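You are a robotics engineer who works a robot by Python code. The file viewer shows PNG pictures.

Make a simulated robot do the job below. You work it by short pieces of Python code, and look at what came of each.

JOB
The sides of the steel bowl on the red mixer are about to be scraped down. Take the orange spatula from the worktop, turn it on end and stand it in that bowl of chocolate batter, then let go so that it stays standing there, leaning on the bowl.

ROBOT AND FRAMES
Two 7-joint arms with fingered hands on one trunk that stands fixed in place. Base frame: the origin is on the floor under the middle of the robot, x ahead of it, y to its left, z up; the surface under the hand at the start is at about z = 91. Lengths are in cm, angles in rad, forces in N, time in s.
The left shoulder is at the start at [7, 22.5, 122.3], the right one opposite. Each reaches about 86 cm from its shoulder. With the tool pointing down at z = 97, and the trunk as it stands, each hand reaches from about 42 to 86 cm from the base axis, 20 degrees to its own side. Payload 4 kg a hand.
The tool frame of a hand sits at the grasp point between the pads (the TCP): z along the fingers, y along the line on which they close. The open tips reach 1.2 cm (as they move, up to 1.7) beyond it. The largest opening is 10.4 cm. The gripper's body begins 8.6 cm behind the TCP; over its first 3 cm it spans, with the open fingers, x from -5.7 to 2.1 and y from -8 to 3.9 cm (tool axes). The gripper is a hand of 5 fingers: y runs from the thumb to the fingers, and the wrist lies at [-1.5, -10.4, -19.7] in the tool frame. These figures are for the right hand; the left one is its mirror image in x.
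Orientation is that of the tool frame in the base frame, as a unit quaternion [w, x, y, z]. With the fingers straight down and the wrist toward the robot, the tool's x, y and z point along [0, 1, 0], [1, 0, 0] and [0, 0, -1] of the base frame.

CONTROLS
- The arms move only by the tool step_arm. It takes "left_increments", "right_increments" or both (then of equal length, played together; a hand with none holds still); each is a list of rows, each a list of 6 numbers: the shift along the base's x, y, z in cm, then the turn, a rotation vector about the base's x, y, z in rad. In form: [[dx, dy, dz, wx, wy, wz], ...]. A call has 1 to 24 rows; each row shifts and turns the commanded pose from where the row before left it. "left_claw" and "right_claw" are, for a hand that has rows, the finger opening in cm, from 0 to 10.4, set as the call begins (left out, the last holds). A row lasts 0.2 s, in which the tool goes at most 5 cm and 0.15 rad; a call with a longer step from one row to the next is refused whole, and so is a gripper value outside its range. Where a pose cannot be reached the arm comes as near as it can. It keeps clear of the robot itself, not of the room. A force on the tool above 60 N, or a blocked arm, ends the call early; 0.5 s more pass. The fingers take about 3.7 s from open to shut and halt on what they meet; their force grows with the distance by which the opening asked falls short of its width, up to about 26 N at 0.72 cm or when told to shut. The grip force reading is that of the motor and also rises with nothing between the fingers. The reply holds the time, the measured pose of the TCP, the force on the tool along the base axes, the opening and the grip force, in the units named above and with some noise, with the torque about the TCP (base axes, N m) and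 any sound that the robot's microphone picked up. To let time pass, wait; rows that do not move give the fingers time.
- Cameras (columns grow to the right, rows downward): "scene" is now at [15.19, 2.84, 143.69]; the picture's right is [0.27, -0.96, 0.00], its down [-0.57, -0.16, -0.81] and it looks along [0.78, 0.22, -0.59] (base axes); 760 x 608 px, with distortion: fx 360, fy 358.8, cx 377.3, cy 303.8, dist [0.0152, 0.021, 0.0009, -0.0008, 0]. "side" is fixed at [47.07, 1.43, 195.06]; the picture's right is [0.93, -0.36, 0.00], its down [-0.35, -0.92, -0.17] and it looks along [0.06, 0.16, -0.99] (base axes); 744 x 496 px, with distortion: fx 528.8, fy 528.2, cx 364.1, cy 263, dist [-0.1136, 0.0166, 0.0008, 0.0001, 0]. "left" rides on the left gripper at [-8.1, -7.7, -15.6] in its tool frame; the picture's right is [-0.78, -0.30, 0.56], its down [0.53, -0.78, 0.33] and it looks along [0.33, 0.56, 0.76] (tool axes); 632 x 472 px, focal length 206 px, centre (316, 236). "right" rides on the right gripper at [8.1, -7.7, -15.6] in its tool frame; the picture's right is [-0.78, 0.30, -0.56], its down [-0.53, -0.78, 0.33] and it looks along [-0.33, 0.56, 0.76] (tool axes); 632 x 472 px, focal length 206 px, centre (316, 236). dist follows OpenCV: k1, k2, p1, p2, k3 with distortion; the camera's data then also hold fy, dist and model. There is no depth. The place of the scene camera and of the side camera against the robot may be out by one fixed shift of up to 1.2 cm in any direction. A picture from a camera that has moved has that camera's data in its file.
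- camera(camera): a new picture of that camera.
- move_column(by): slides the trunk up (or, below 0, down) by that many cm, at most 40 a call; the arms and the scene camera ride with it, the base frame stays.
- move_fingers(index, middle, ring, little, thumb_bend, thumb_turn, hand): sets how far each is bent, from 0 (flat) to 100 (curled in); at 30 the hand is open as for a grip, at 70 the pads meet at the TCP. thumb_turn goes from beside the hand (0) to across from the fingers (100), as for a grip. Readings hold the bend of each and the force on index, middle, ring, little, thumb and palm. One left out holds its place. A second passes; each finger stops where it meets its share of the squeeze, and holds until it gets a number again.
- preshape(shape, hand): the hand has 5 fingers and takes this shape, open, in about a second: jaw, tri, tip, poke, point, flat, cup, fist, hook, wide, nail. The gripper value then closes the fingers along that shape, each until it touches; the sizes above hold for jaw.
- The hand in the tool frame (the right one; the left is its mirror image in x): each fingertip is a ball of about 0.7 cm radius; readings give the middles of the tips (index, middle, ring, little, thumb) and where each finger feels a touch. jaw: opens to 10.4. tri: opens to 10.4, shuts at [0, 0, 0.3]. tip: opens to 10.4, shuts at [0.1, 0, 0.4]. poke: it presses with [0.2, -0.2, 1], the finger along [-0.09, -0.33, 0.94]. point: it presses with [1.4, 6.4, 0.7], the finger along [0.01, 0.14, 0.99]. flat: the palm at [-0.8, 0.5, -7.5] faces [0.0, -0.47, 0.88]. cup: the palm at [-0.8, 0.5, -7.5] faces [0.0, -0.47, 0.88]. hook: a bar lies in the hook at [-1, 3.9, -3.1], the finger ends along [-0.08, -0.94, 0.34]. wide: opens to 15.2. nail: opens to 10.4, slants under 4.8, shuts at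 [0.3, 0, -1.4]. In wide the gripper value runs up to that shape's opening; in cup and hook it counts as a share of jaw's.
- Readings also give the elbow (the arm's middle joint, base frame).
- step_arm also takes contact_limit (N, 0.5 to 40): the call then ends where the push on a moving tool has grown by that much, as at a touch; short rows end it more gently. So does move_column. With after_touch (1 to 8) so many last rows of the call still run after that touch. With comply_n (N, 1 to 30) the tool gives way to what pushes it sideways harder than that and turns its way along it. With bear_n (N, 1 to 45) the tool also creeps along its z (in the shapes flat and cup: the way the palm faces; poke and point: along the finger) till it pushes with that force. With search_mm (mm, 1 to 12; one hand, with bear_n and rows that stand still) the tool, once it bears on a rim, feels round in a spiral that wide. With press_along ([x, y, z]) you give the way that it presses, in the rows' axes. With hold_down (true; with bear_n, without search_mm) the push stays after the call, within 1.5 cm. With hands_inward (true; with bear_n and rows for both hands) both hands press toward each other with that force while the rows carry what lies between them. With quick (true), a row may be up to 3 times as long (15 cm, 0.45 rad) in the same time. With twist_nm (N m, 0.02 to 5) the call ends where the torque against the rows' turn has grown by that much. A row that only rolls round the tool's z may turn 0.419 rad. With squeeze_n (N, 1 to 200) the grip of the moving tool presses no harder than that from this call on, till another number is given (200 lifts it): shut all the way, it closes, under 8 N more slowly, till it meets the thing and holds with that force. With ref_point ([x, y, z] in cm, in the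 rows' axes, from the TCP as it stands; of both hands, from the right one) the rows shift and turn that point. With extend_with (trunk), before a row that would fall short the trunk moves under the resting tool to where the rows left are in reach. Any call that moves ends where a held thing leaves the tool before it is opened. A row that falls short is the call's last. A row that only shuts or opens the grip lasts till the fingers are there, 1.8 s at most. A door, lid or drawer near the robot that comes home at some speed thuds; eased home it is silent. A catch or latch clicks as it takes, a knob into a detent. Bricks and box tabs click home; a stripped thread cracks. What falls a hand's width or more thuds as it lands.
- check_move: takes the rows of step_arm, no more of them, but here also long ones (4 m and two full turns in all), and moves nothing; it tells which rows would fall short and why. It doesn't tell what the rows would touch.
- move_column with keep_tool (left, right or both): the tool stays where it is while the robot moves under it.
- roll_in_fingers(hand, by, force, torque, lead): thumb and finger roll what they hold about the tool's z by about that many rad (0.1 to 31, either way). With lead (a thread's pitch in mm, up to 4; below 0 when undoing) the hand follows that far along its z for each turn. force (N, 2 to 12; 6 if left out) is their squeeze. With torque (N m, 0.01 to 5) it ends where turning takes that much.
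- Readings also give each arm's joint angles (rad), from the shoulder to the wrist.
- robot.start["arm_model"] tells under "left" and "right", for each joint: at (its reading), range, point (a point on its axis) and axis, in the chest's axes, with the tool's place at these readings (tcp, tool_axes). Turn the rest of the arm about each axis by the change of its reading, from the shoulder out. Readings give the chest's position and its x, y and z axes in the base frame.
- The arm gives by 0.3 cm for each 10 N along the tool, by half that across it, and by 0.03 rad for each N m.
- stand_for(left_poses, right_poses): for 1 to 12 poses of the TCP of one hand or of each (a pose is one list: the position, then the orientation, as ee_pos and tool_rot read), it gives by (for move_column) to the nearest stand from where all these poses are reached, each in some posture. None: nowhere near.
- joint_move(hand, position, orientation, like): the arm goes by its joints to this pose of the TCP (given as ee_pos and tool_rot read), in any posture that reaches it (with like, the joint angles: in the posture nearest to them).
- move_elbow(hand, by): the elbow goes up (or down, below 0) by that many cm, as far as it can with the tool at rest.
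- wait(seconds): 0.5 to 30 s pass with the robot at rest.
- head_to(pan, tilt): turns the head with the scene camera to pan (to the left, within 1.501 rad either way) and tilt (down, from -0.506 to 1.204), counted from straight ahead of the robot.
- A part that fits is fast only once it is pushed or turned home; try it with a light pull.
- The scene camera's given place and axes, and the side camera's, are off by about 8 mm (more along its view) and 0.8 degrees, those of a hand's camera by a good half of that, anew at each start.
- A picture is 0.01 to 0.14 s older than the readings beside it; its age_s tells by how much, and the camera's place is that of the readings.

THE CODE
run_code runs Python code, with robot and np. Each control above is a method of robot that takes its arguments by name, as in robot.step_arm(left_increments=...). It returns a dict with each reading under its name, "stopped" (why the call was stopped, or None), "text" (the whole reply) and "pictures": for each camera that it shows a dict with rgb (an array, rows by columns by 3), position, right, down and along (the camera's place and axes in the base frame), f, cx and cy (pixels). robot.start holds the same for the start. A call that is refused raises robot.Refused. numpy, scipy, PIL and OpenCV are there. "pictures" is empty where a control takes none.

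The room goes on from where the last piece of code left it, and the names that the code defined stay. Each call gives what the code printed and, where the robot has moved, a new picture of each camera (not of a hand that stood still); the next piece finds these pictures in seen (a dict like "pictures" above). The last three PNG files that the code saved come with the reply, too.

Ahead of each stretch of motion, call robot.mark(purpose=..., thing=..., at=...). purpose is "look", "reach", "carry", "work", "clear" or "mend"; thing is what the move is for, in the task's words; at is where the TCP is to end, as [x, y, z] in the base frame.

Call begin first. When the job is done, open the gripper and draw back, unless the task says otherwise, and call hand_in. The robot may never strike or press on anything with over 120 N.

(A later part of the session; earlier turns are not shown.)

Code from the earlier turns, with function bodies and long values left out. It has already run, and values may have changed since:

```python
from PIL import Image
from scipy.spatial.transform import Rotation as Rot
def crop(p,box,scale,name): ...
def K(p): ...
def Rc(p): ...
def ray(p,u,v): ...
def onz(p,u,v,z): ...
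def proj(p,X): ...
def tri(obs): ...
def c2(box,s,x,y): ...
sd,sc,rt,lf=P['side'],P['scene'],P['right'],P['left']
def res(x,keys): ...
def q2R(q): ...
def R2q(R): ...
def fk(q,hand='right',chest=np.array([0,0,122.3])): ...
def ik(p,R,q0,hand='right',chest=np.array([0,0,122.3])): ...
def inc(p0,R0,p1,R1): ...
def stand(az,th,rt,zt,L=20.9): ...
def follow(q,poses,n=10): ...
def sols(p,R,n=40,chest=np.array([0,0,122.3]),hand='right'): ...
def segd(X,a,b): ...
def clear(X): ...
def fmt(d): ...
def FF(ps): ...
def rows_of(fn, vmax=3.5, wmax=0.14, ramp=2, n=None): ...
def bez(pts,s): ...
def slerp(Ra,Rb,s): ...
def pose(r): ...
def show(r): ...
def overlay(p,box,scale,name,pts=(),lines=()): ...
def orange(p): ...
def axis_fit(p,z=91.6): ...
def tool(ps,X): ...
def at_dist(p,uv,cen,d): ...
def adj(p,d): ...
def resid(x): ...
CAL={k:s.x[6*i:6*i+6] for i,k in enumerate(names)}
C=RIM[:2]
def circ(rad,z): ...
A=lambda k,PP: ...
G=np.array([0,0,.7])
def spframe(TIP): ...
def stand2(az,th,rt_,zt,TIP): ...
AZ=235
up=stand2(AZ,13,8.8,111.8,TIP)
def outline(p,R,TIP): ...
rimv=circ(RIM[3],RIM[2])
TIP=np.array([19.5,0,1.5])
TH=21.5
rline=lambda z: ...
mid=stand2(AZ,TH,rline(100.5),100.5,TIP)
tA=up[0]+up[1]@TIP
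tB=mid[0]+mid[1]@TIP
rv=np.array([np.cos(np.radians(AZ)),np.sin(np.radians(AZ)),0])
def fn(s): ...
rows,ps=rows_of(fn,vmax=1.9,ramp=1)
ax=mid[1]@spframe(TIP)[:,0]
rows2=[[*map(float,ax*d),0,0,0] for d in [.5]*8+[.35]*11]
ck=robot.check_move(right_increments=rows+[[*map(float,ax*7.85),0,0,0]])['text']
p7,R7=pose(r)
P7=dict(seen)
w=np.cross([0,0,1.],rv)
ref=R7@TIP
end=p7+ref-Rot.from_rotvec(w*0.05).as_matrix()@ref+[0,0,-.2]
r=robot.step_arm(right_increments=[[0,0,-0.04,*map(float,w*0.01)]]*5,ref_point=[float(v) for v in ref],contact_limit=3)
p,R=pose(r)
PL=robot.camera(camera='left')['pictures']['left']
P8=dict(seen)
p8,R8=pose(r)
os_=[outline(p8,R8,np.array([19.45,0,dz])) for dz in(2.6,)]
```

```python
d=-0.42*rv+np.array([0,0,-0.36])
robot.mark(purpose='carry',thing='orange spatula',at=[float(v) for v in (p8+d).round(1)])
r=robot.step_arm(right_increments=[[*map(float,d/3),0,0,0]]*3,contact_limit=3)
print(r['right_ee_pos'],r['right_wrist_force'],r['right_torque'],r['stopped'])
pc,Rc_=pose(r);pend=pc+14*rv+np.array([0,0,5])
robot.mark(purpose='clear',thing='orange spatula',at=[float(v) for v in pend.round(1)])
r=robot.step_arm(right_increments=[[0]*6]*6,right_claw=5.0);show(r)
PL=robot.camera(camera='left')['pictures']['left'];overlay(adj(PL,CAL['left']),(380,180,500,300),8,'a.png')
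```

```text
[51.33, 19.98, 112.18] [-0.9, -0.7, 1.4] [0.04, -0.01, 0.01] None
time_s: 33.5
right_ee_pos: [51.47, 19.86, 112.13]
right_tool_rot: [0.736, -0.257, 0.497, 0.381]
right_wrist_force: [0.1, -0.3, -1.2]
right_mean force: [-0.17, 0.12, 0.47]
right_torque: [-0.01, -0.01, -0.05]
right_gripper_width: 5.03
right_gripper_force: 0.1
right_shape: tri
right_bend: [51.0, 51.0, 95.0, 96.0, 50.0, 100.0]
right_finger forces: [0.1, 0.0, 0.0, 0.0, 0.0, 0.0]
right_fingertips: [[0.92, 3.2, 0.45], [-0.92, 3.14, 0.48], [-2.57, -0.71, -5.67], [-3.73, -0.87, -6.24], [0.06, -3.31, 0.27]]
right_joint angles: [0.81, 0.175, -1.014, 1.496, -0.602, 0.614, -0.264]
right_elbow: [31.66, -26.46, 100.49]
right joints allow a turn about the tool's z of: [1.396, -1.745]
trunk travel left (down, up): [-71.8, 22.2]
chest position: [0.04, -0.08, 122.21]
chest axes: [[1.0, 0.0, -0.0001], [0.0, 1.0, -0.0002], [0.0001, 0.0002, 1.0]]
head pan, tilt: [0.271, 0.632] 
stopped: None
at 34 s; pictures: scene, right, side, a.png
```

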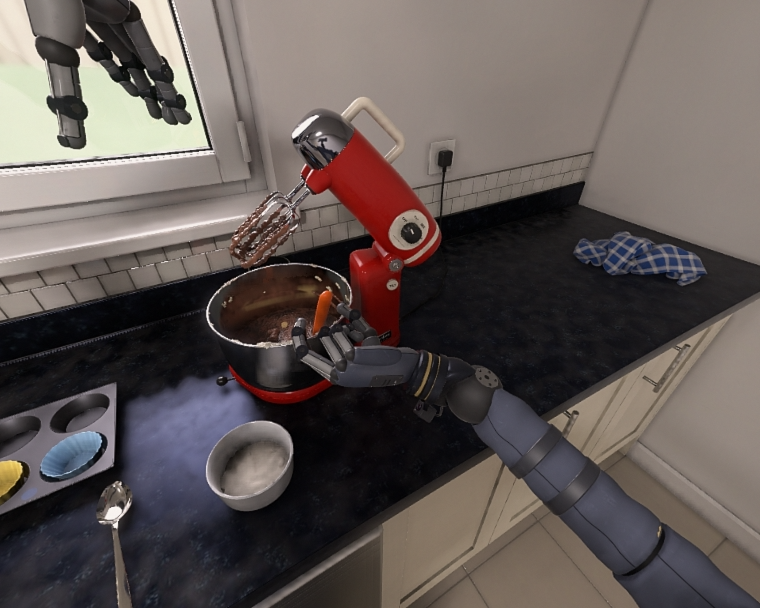

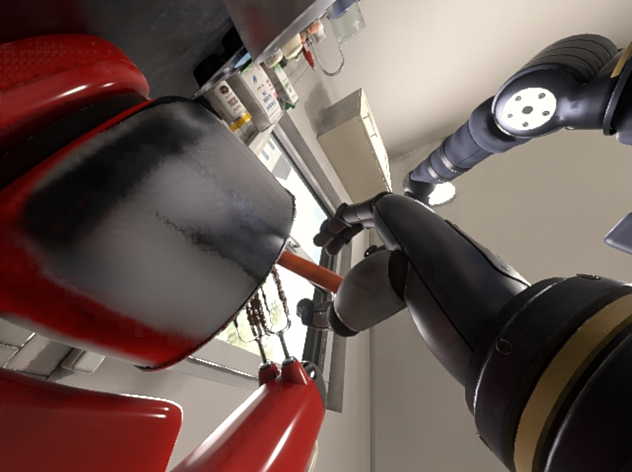

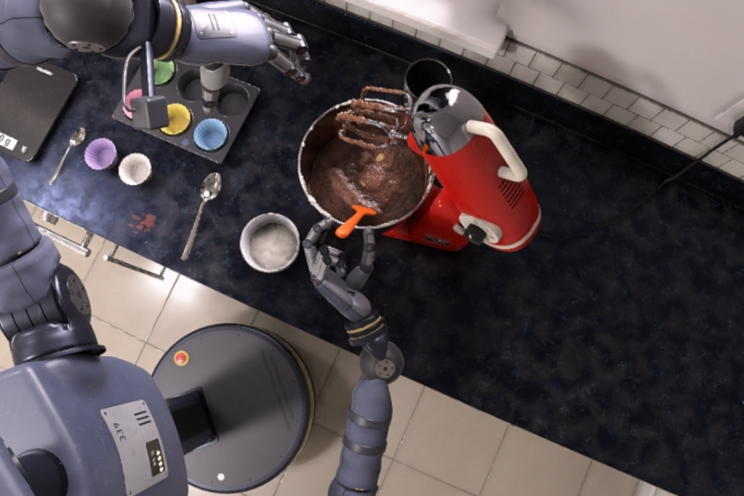

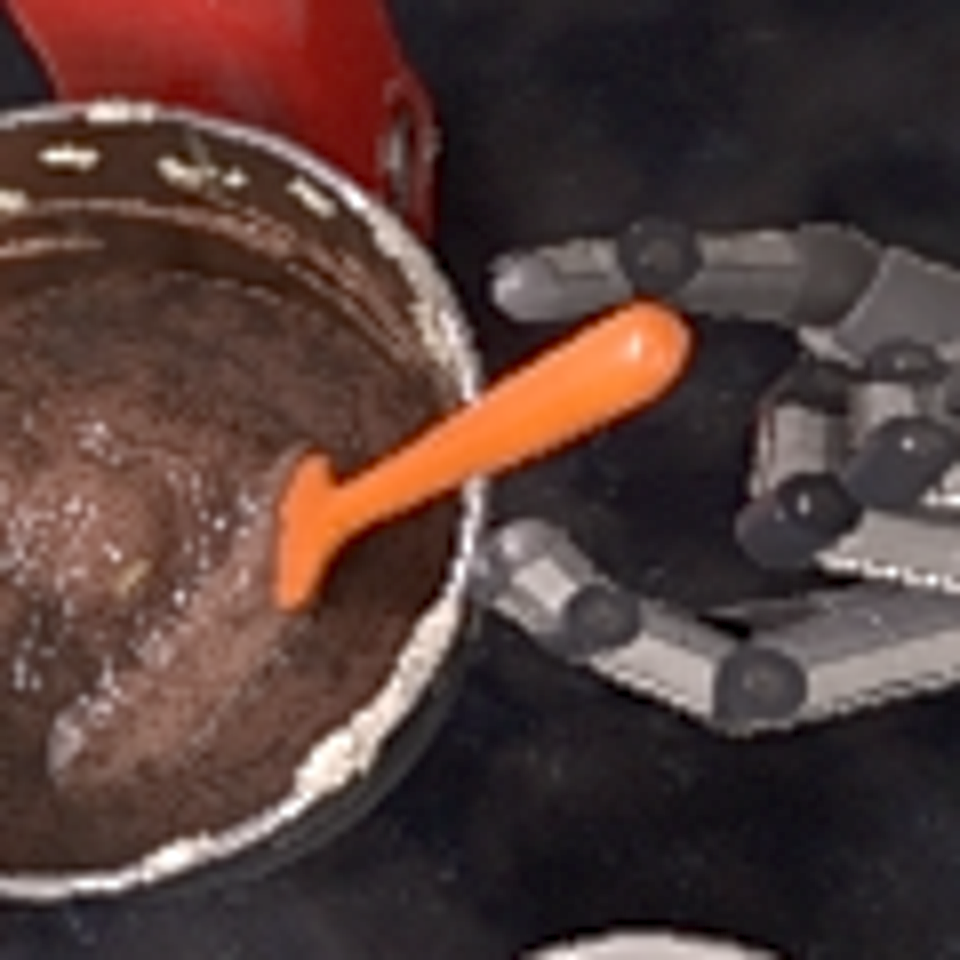

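```python
P9=dict(seen);P9['left']=PL;p9,R9=pose(r)
pend=p9+np.array([-7,-15,7.])
rows,ps=rows_of(lambda s:(bez([p9,p9+9*rv,pend],s),R9),vmax=3,ramp=2)
ck=robot.check_move(right_increments=rows)['text'];print(len(rows),ck)
if ck.startswith('every row'):
    robot.mark(purpose='clear',thing='orange spatula',at=[float(v) for v in pend.round(1)])
    r=robot.step_arm(right_increments=rows,right_claw=8.0);show(r)
    PL=robot.camera(camera='left')['pictures']['left'];overlay(adj(PL,CAL['left']),(380,180,500,300),8,'a.png')
```

```text
9 every row is in reach
right fingertips at the last pose, as now bent (base frame): [[42.2, 7.2, 118.5], [41.8, 6.7, 120.2], [41.4, -0.6, 119.4], [41.0, -1.5, 120.3], [47.3, 3.2, 119.3]]
time_s: 35.7
right_ee_pos: [44.32, 4.87, 119.25]
right_tool_rot: [0.736, -0.257, 0.497, 0.381]
right_wrist_force: [0.3, 0.1, -0.5]
right_torque: [0.0, 0.01, 0.02]
right_gripper_width: 7.78
right_gripper_force: 0.0
right_shape: tri
right_bend: [40.0, 39.0, 95.0, 96.0, 40.0, 99.0]
right_finger forces: [0.1, 0.1, 0.0, 0.0, 0.1, 0.0]
right_fingertips: [[0.89, 4.68, 0.39], [-0.95, 4.68, 0.33], [-2.57, -0.71, -5.67], [-3.73, -0.87, -6.24], [0.02, -4.83, 0.26]]
right_joint angles: [0.757, 0.665, -0.887, 2.051, -0.51, 0.536, -0.063]
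right_elbow: [26.51, -41.65, 104.08]
right joints allow a turn about the tool's z of: [2.443, -0.698]
trunk travel left (down, up): [-71.8, 22.2]
chest position: [0.03, -0.11, 122.21]
chest axes: [[1.0, 0.0, -0.0001], [0.0, 1.0, 0.0001], [0.0001, -0.0001, 1.0]]
head pan, tilt: [0.271, 0.632] 
stopped: None
at 36 s; pictures: scene, right, side, a.png
```

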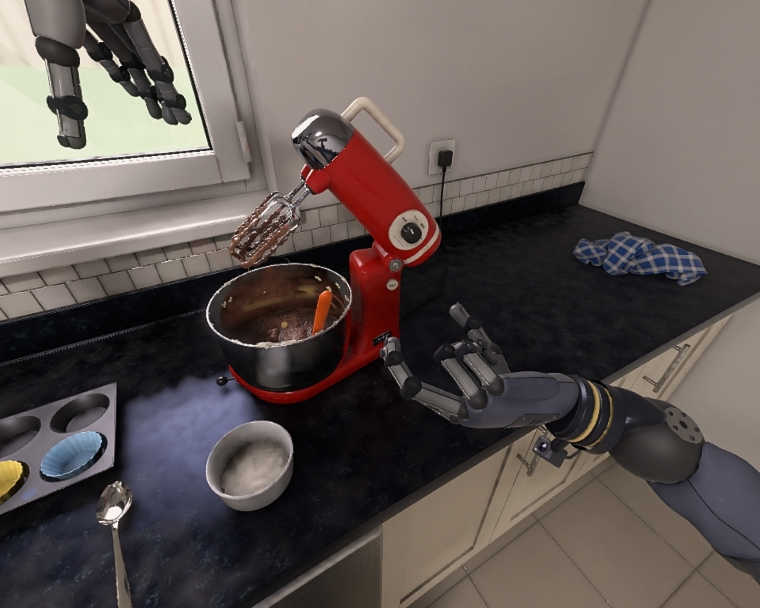

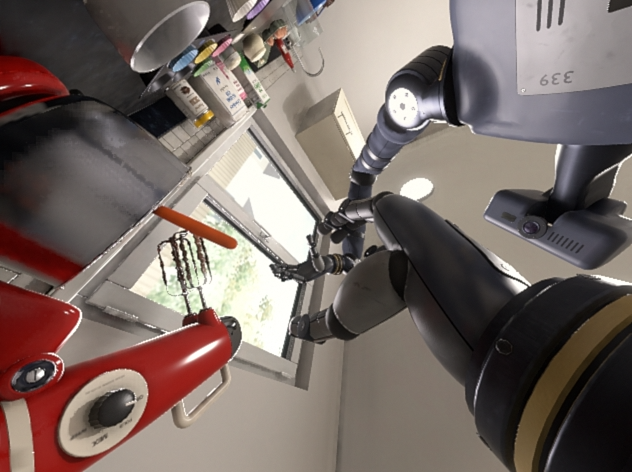

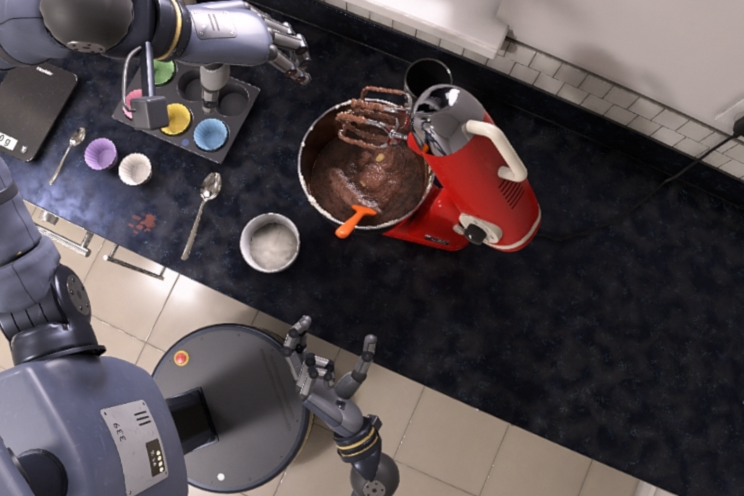

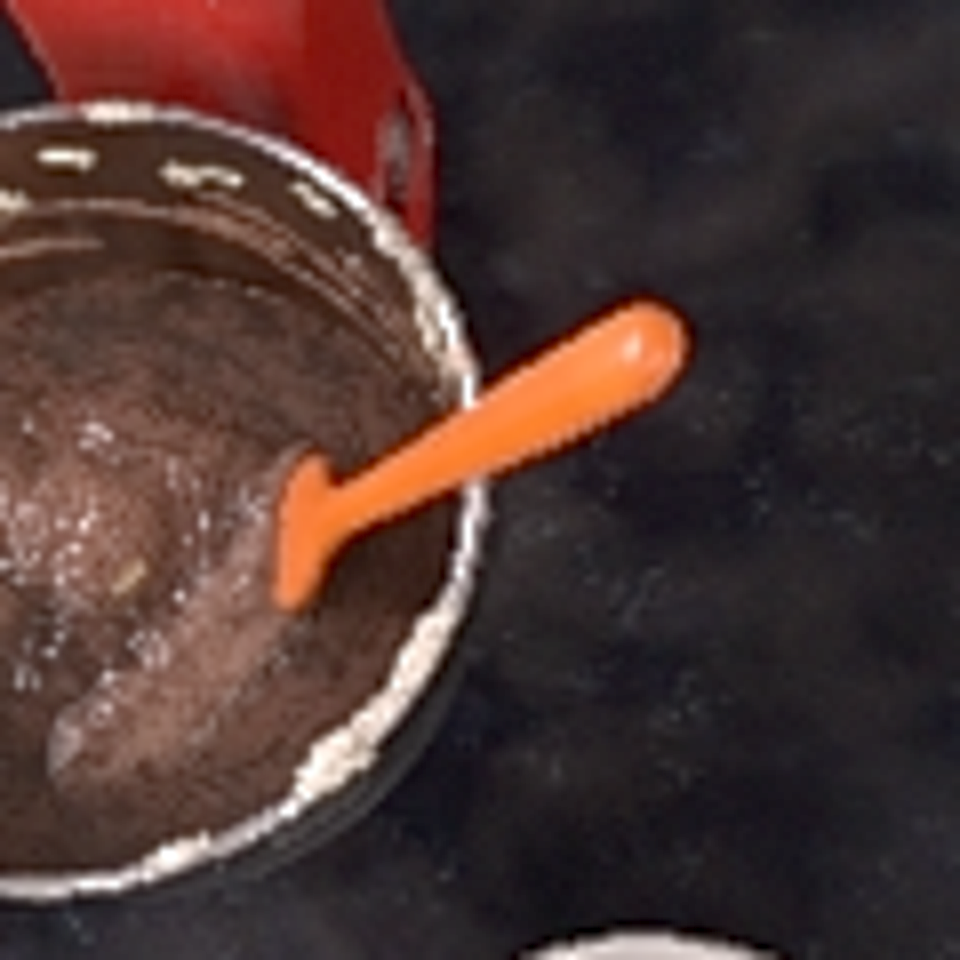

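```python
robot.wait(seconds=2)
PF={k:robot.camera(camera=k)['pictures'][k] for k in('left','side','scene','right')}
def cen(p,box):
    m=orange(p)[box[1]:box[3],box[0]:box[2]];v,uu=np.nonzero(m);return round(uu.mean()+box[0],2),round(v.mean()+box[1],2),int(m.sum())
for k,b in(('left',(410,210,475,262)),('side',(330,200,380,243))): print(k,cen(P9[k],b),cen(PF[k],b))
top=tri([(A('left',PF),*c2((380,180),8,645,345)),(A('side',PF),341.5,232.5),(A('scene',PF),326,295),(A('right',PF),230,242.5)])
neck=tri([(A('left',PF),*c2((380,180),8,350,510)),(A('side',PF),357.5,215)])
d=top[0]-neck[0];print(top,neck,'lean',np.degrees(np.arccos(d[2]/np.linalg.norm(d))))
Image.fromarray(np.concatenate([sd['rgb'][40:300,60:580],PF['side']['rgb'][40:300,60:580]],0)).resize((1040,1040)).save('a.png')
```

```text
left (np.float64(438.65), np.float64(234.71), 569) (np.float64(438.59), np.float64(234.8), 563)
side (np.float64(353.94), np.float64(219.38), 493) (np.float64(353.99), np.float64(219.35), 492)
(array([ 50.214,  18.633, 117.038]), [0.16, 0.05, 0.18, 0.25]) (array([ 54.571,  23.706, 103.968]), [0.18, 0.18]) lean 27.09635848158363
at 38 s; pictures: scene, side, a.png
```

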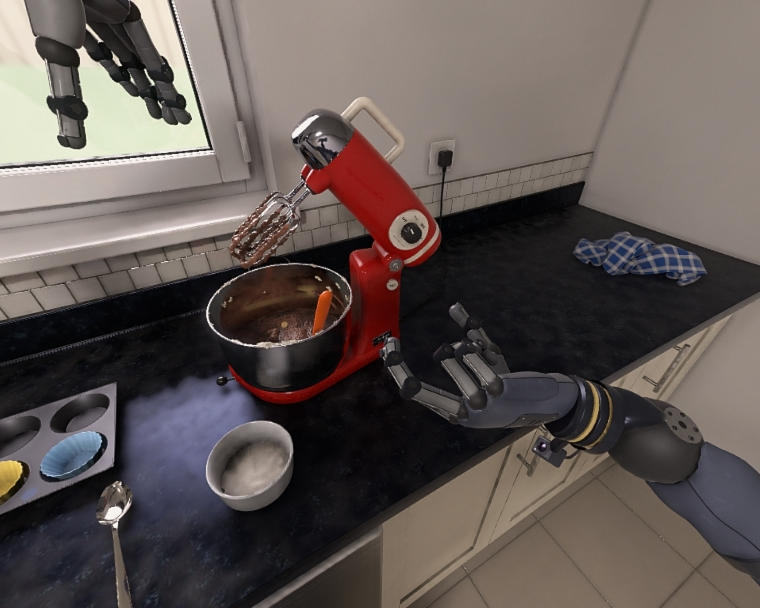

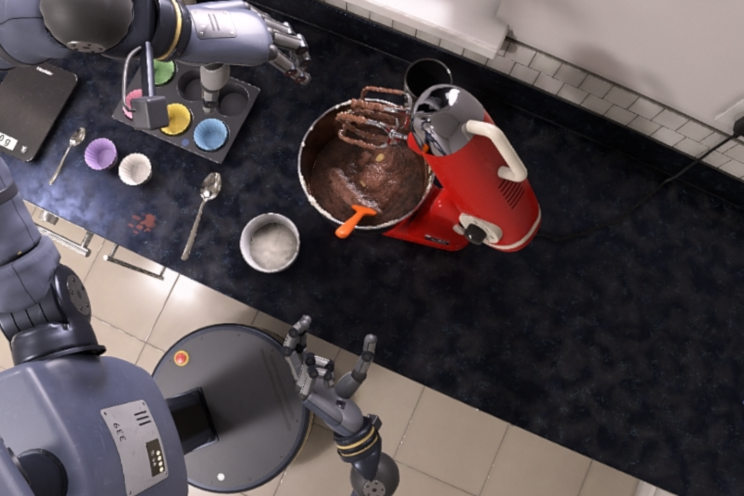

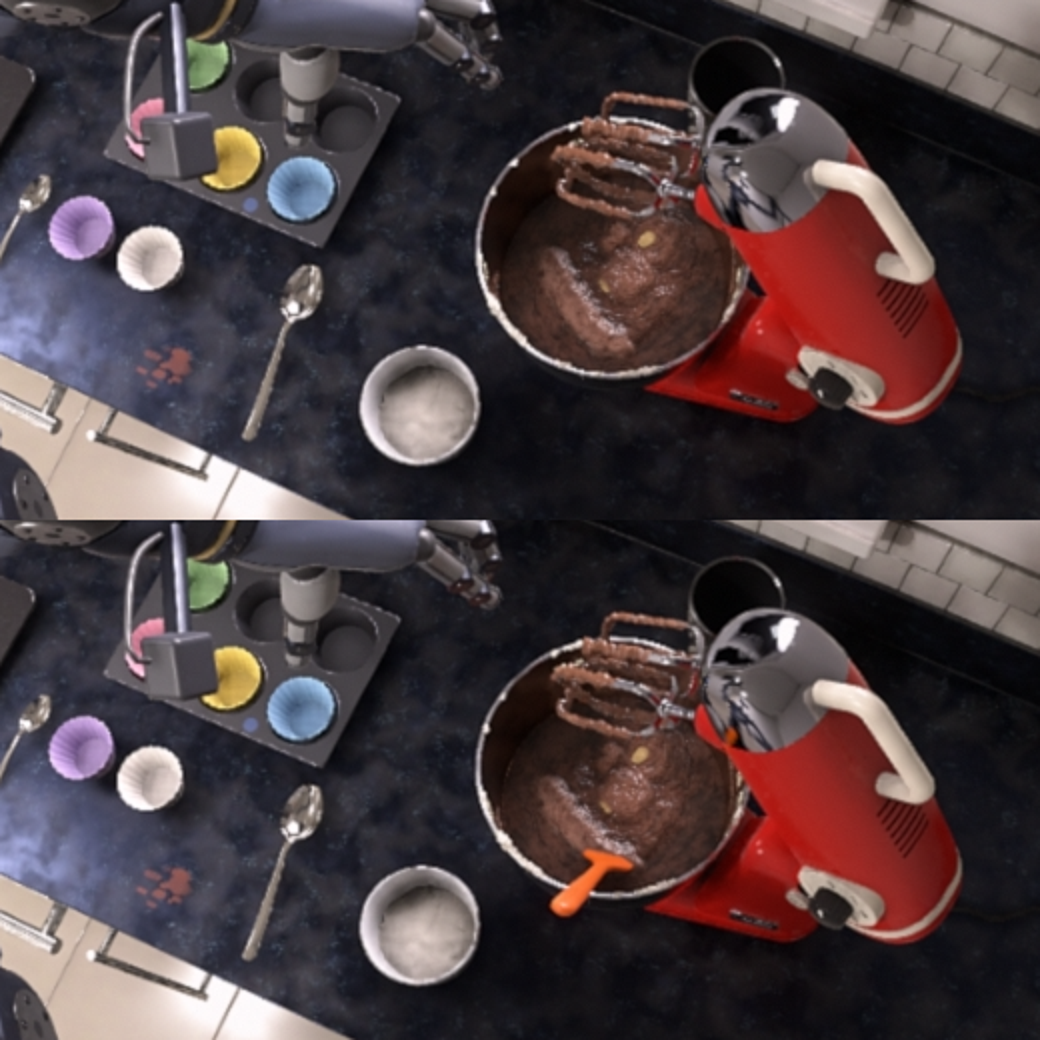

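Request:
hand_in()

```text
Handed in.
```

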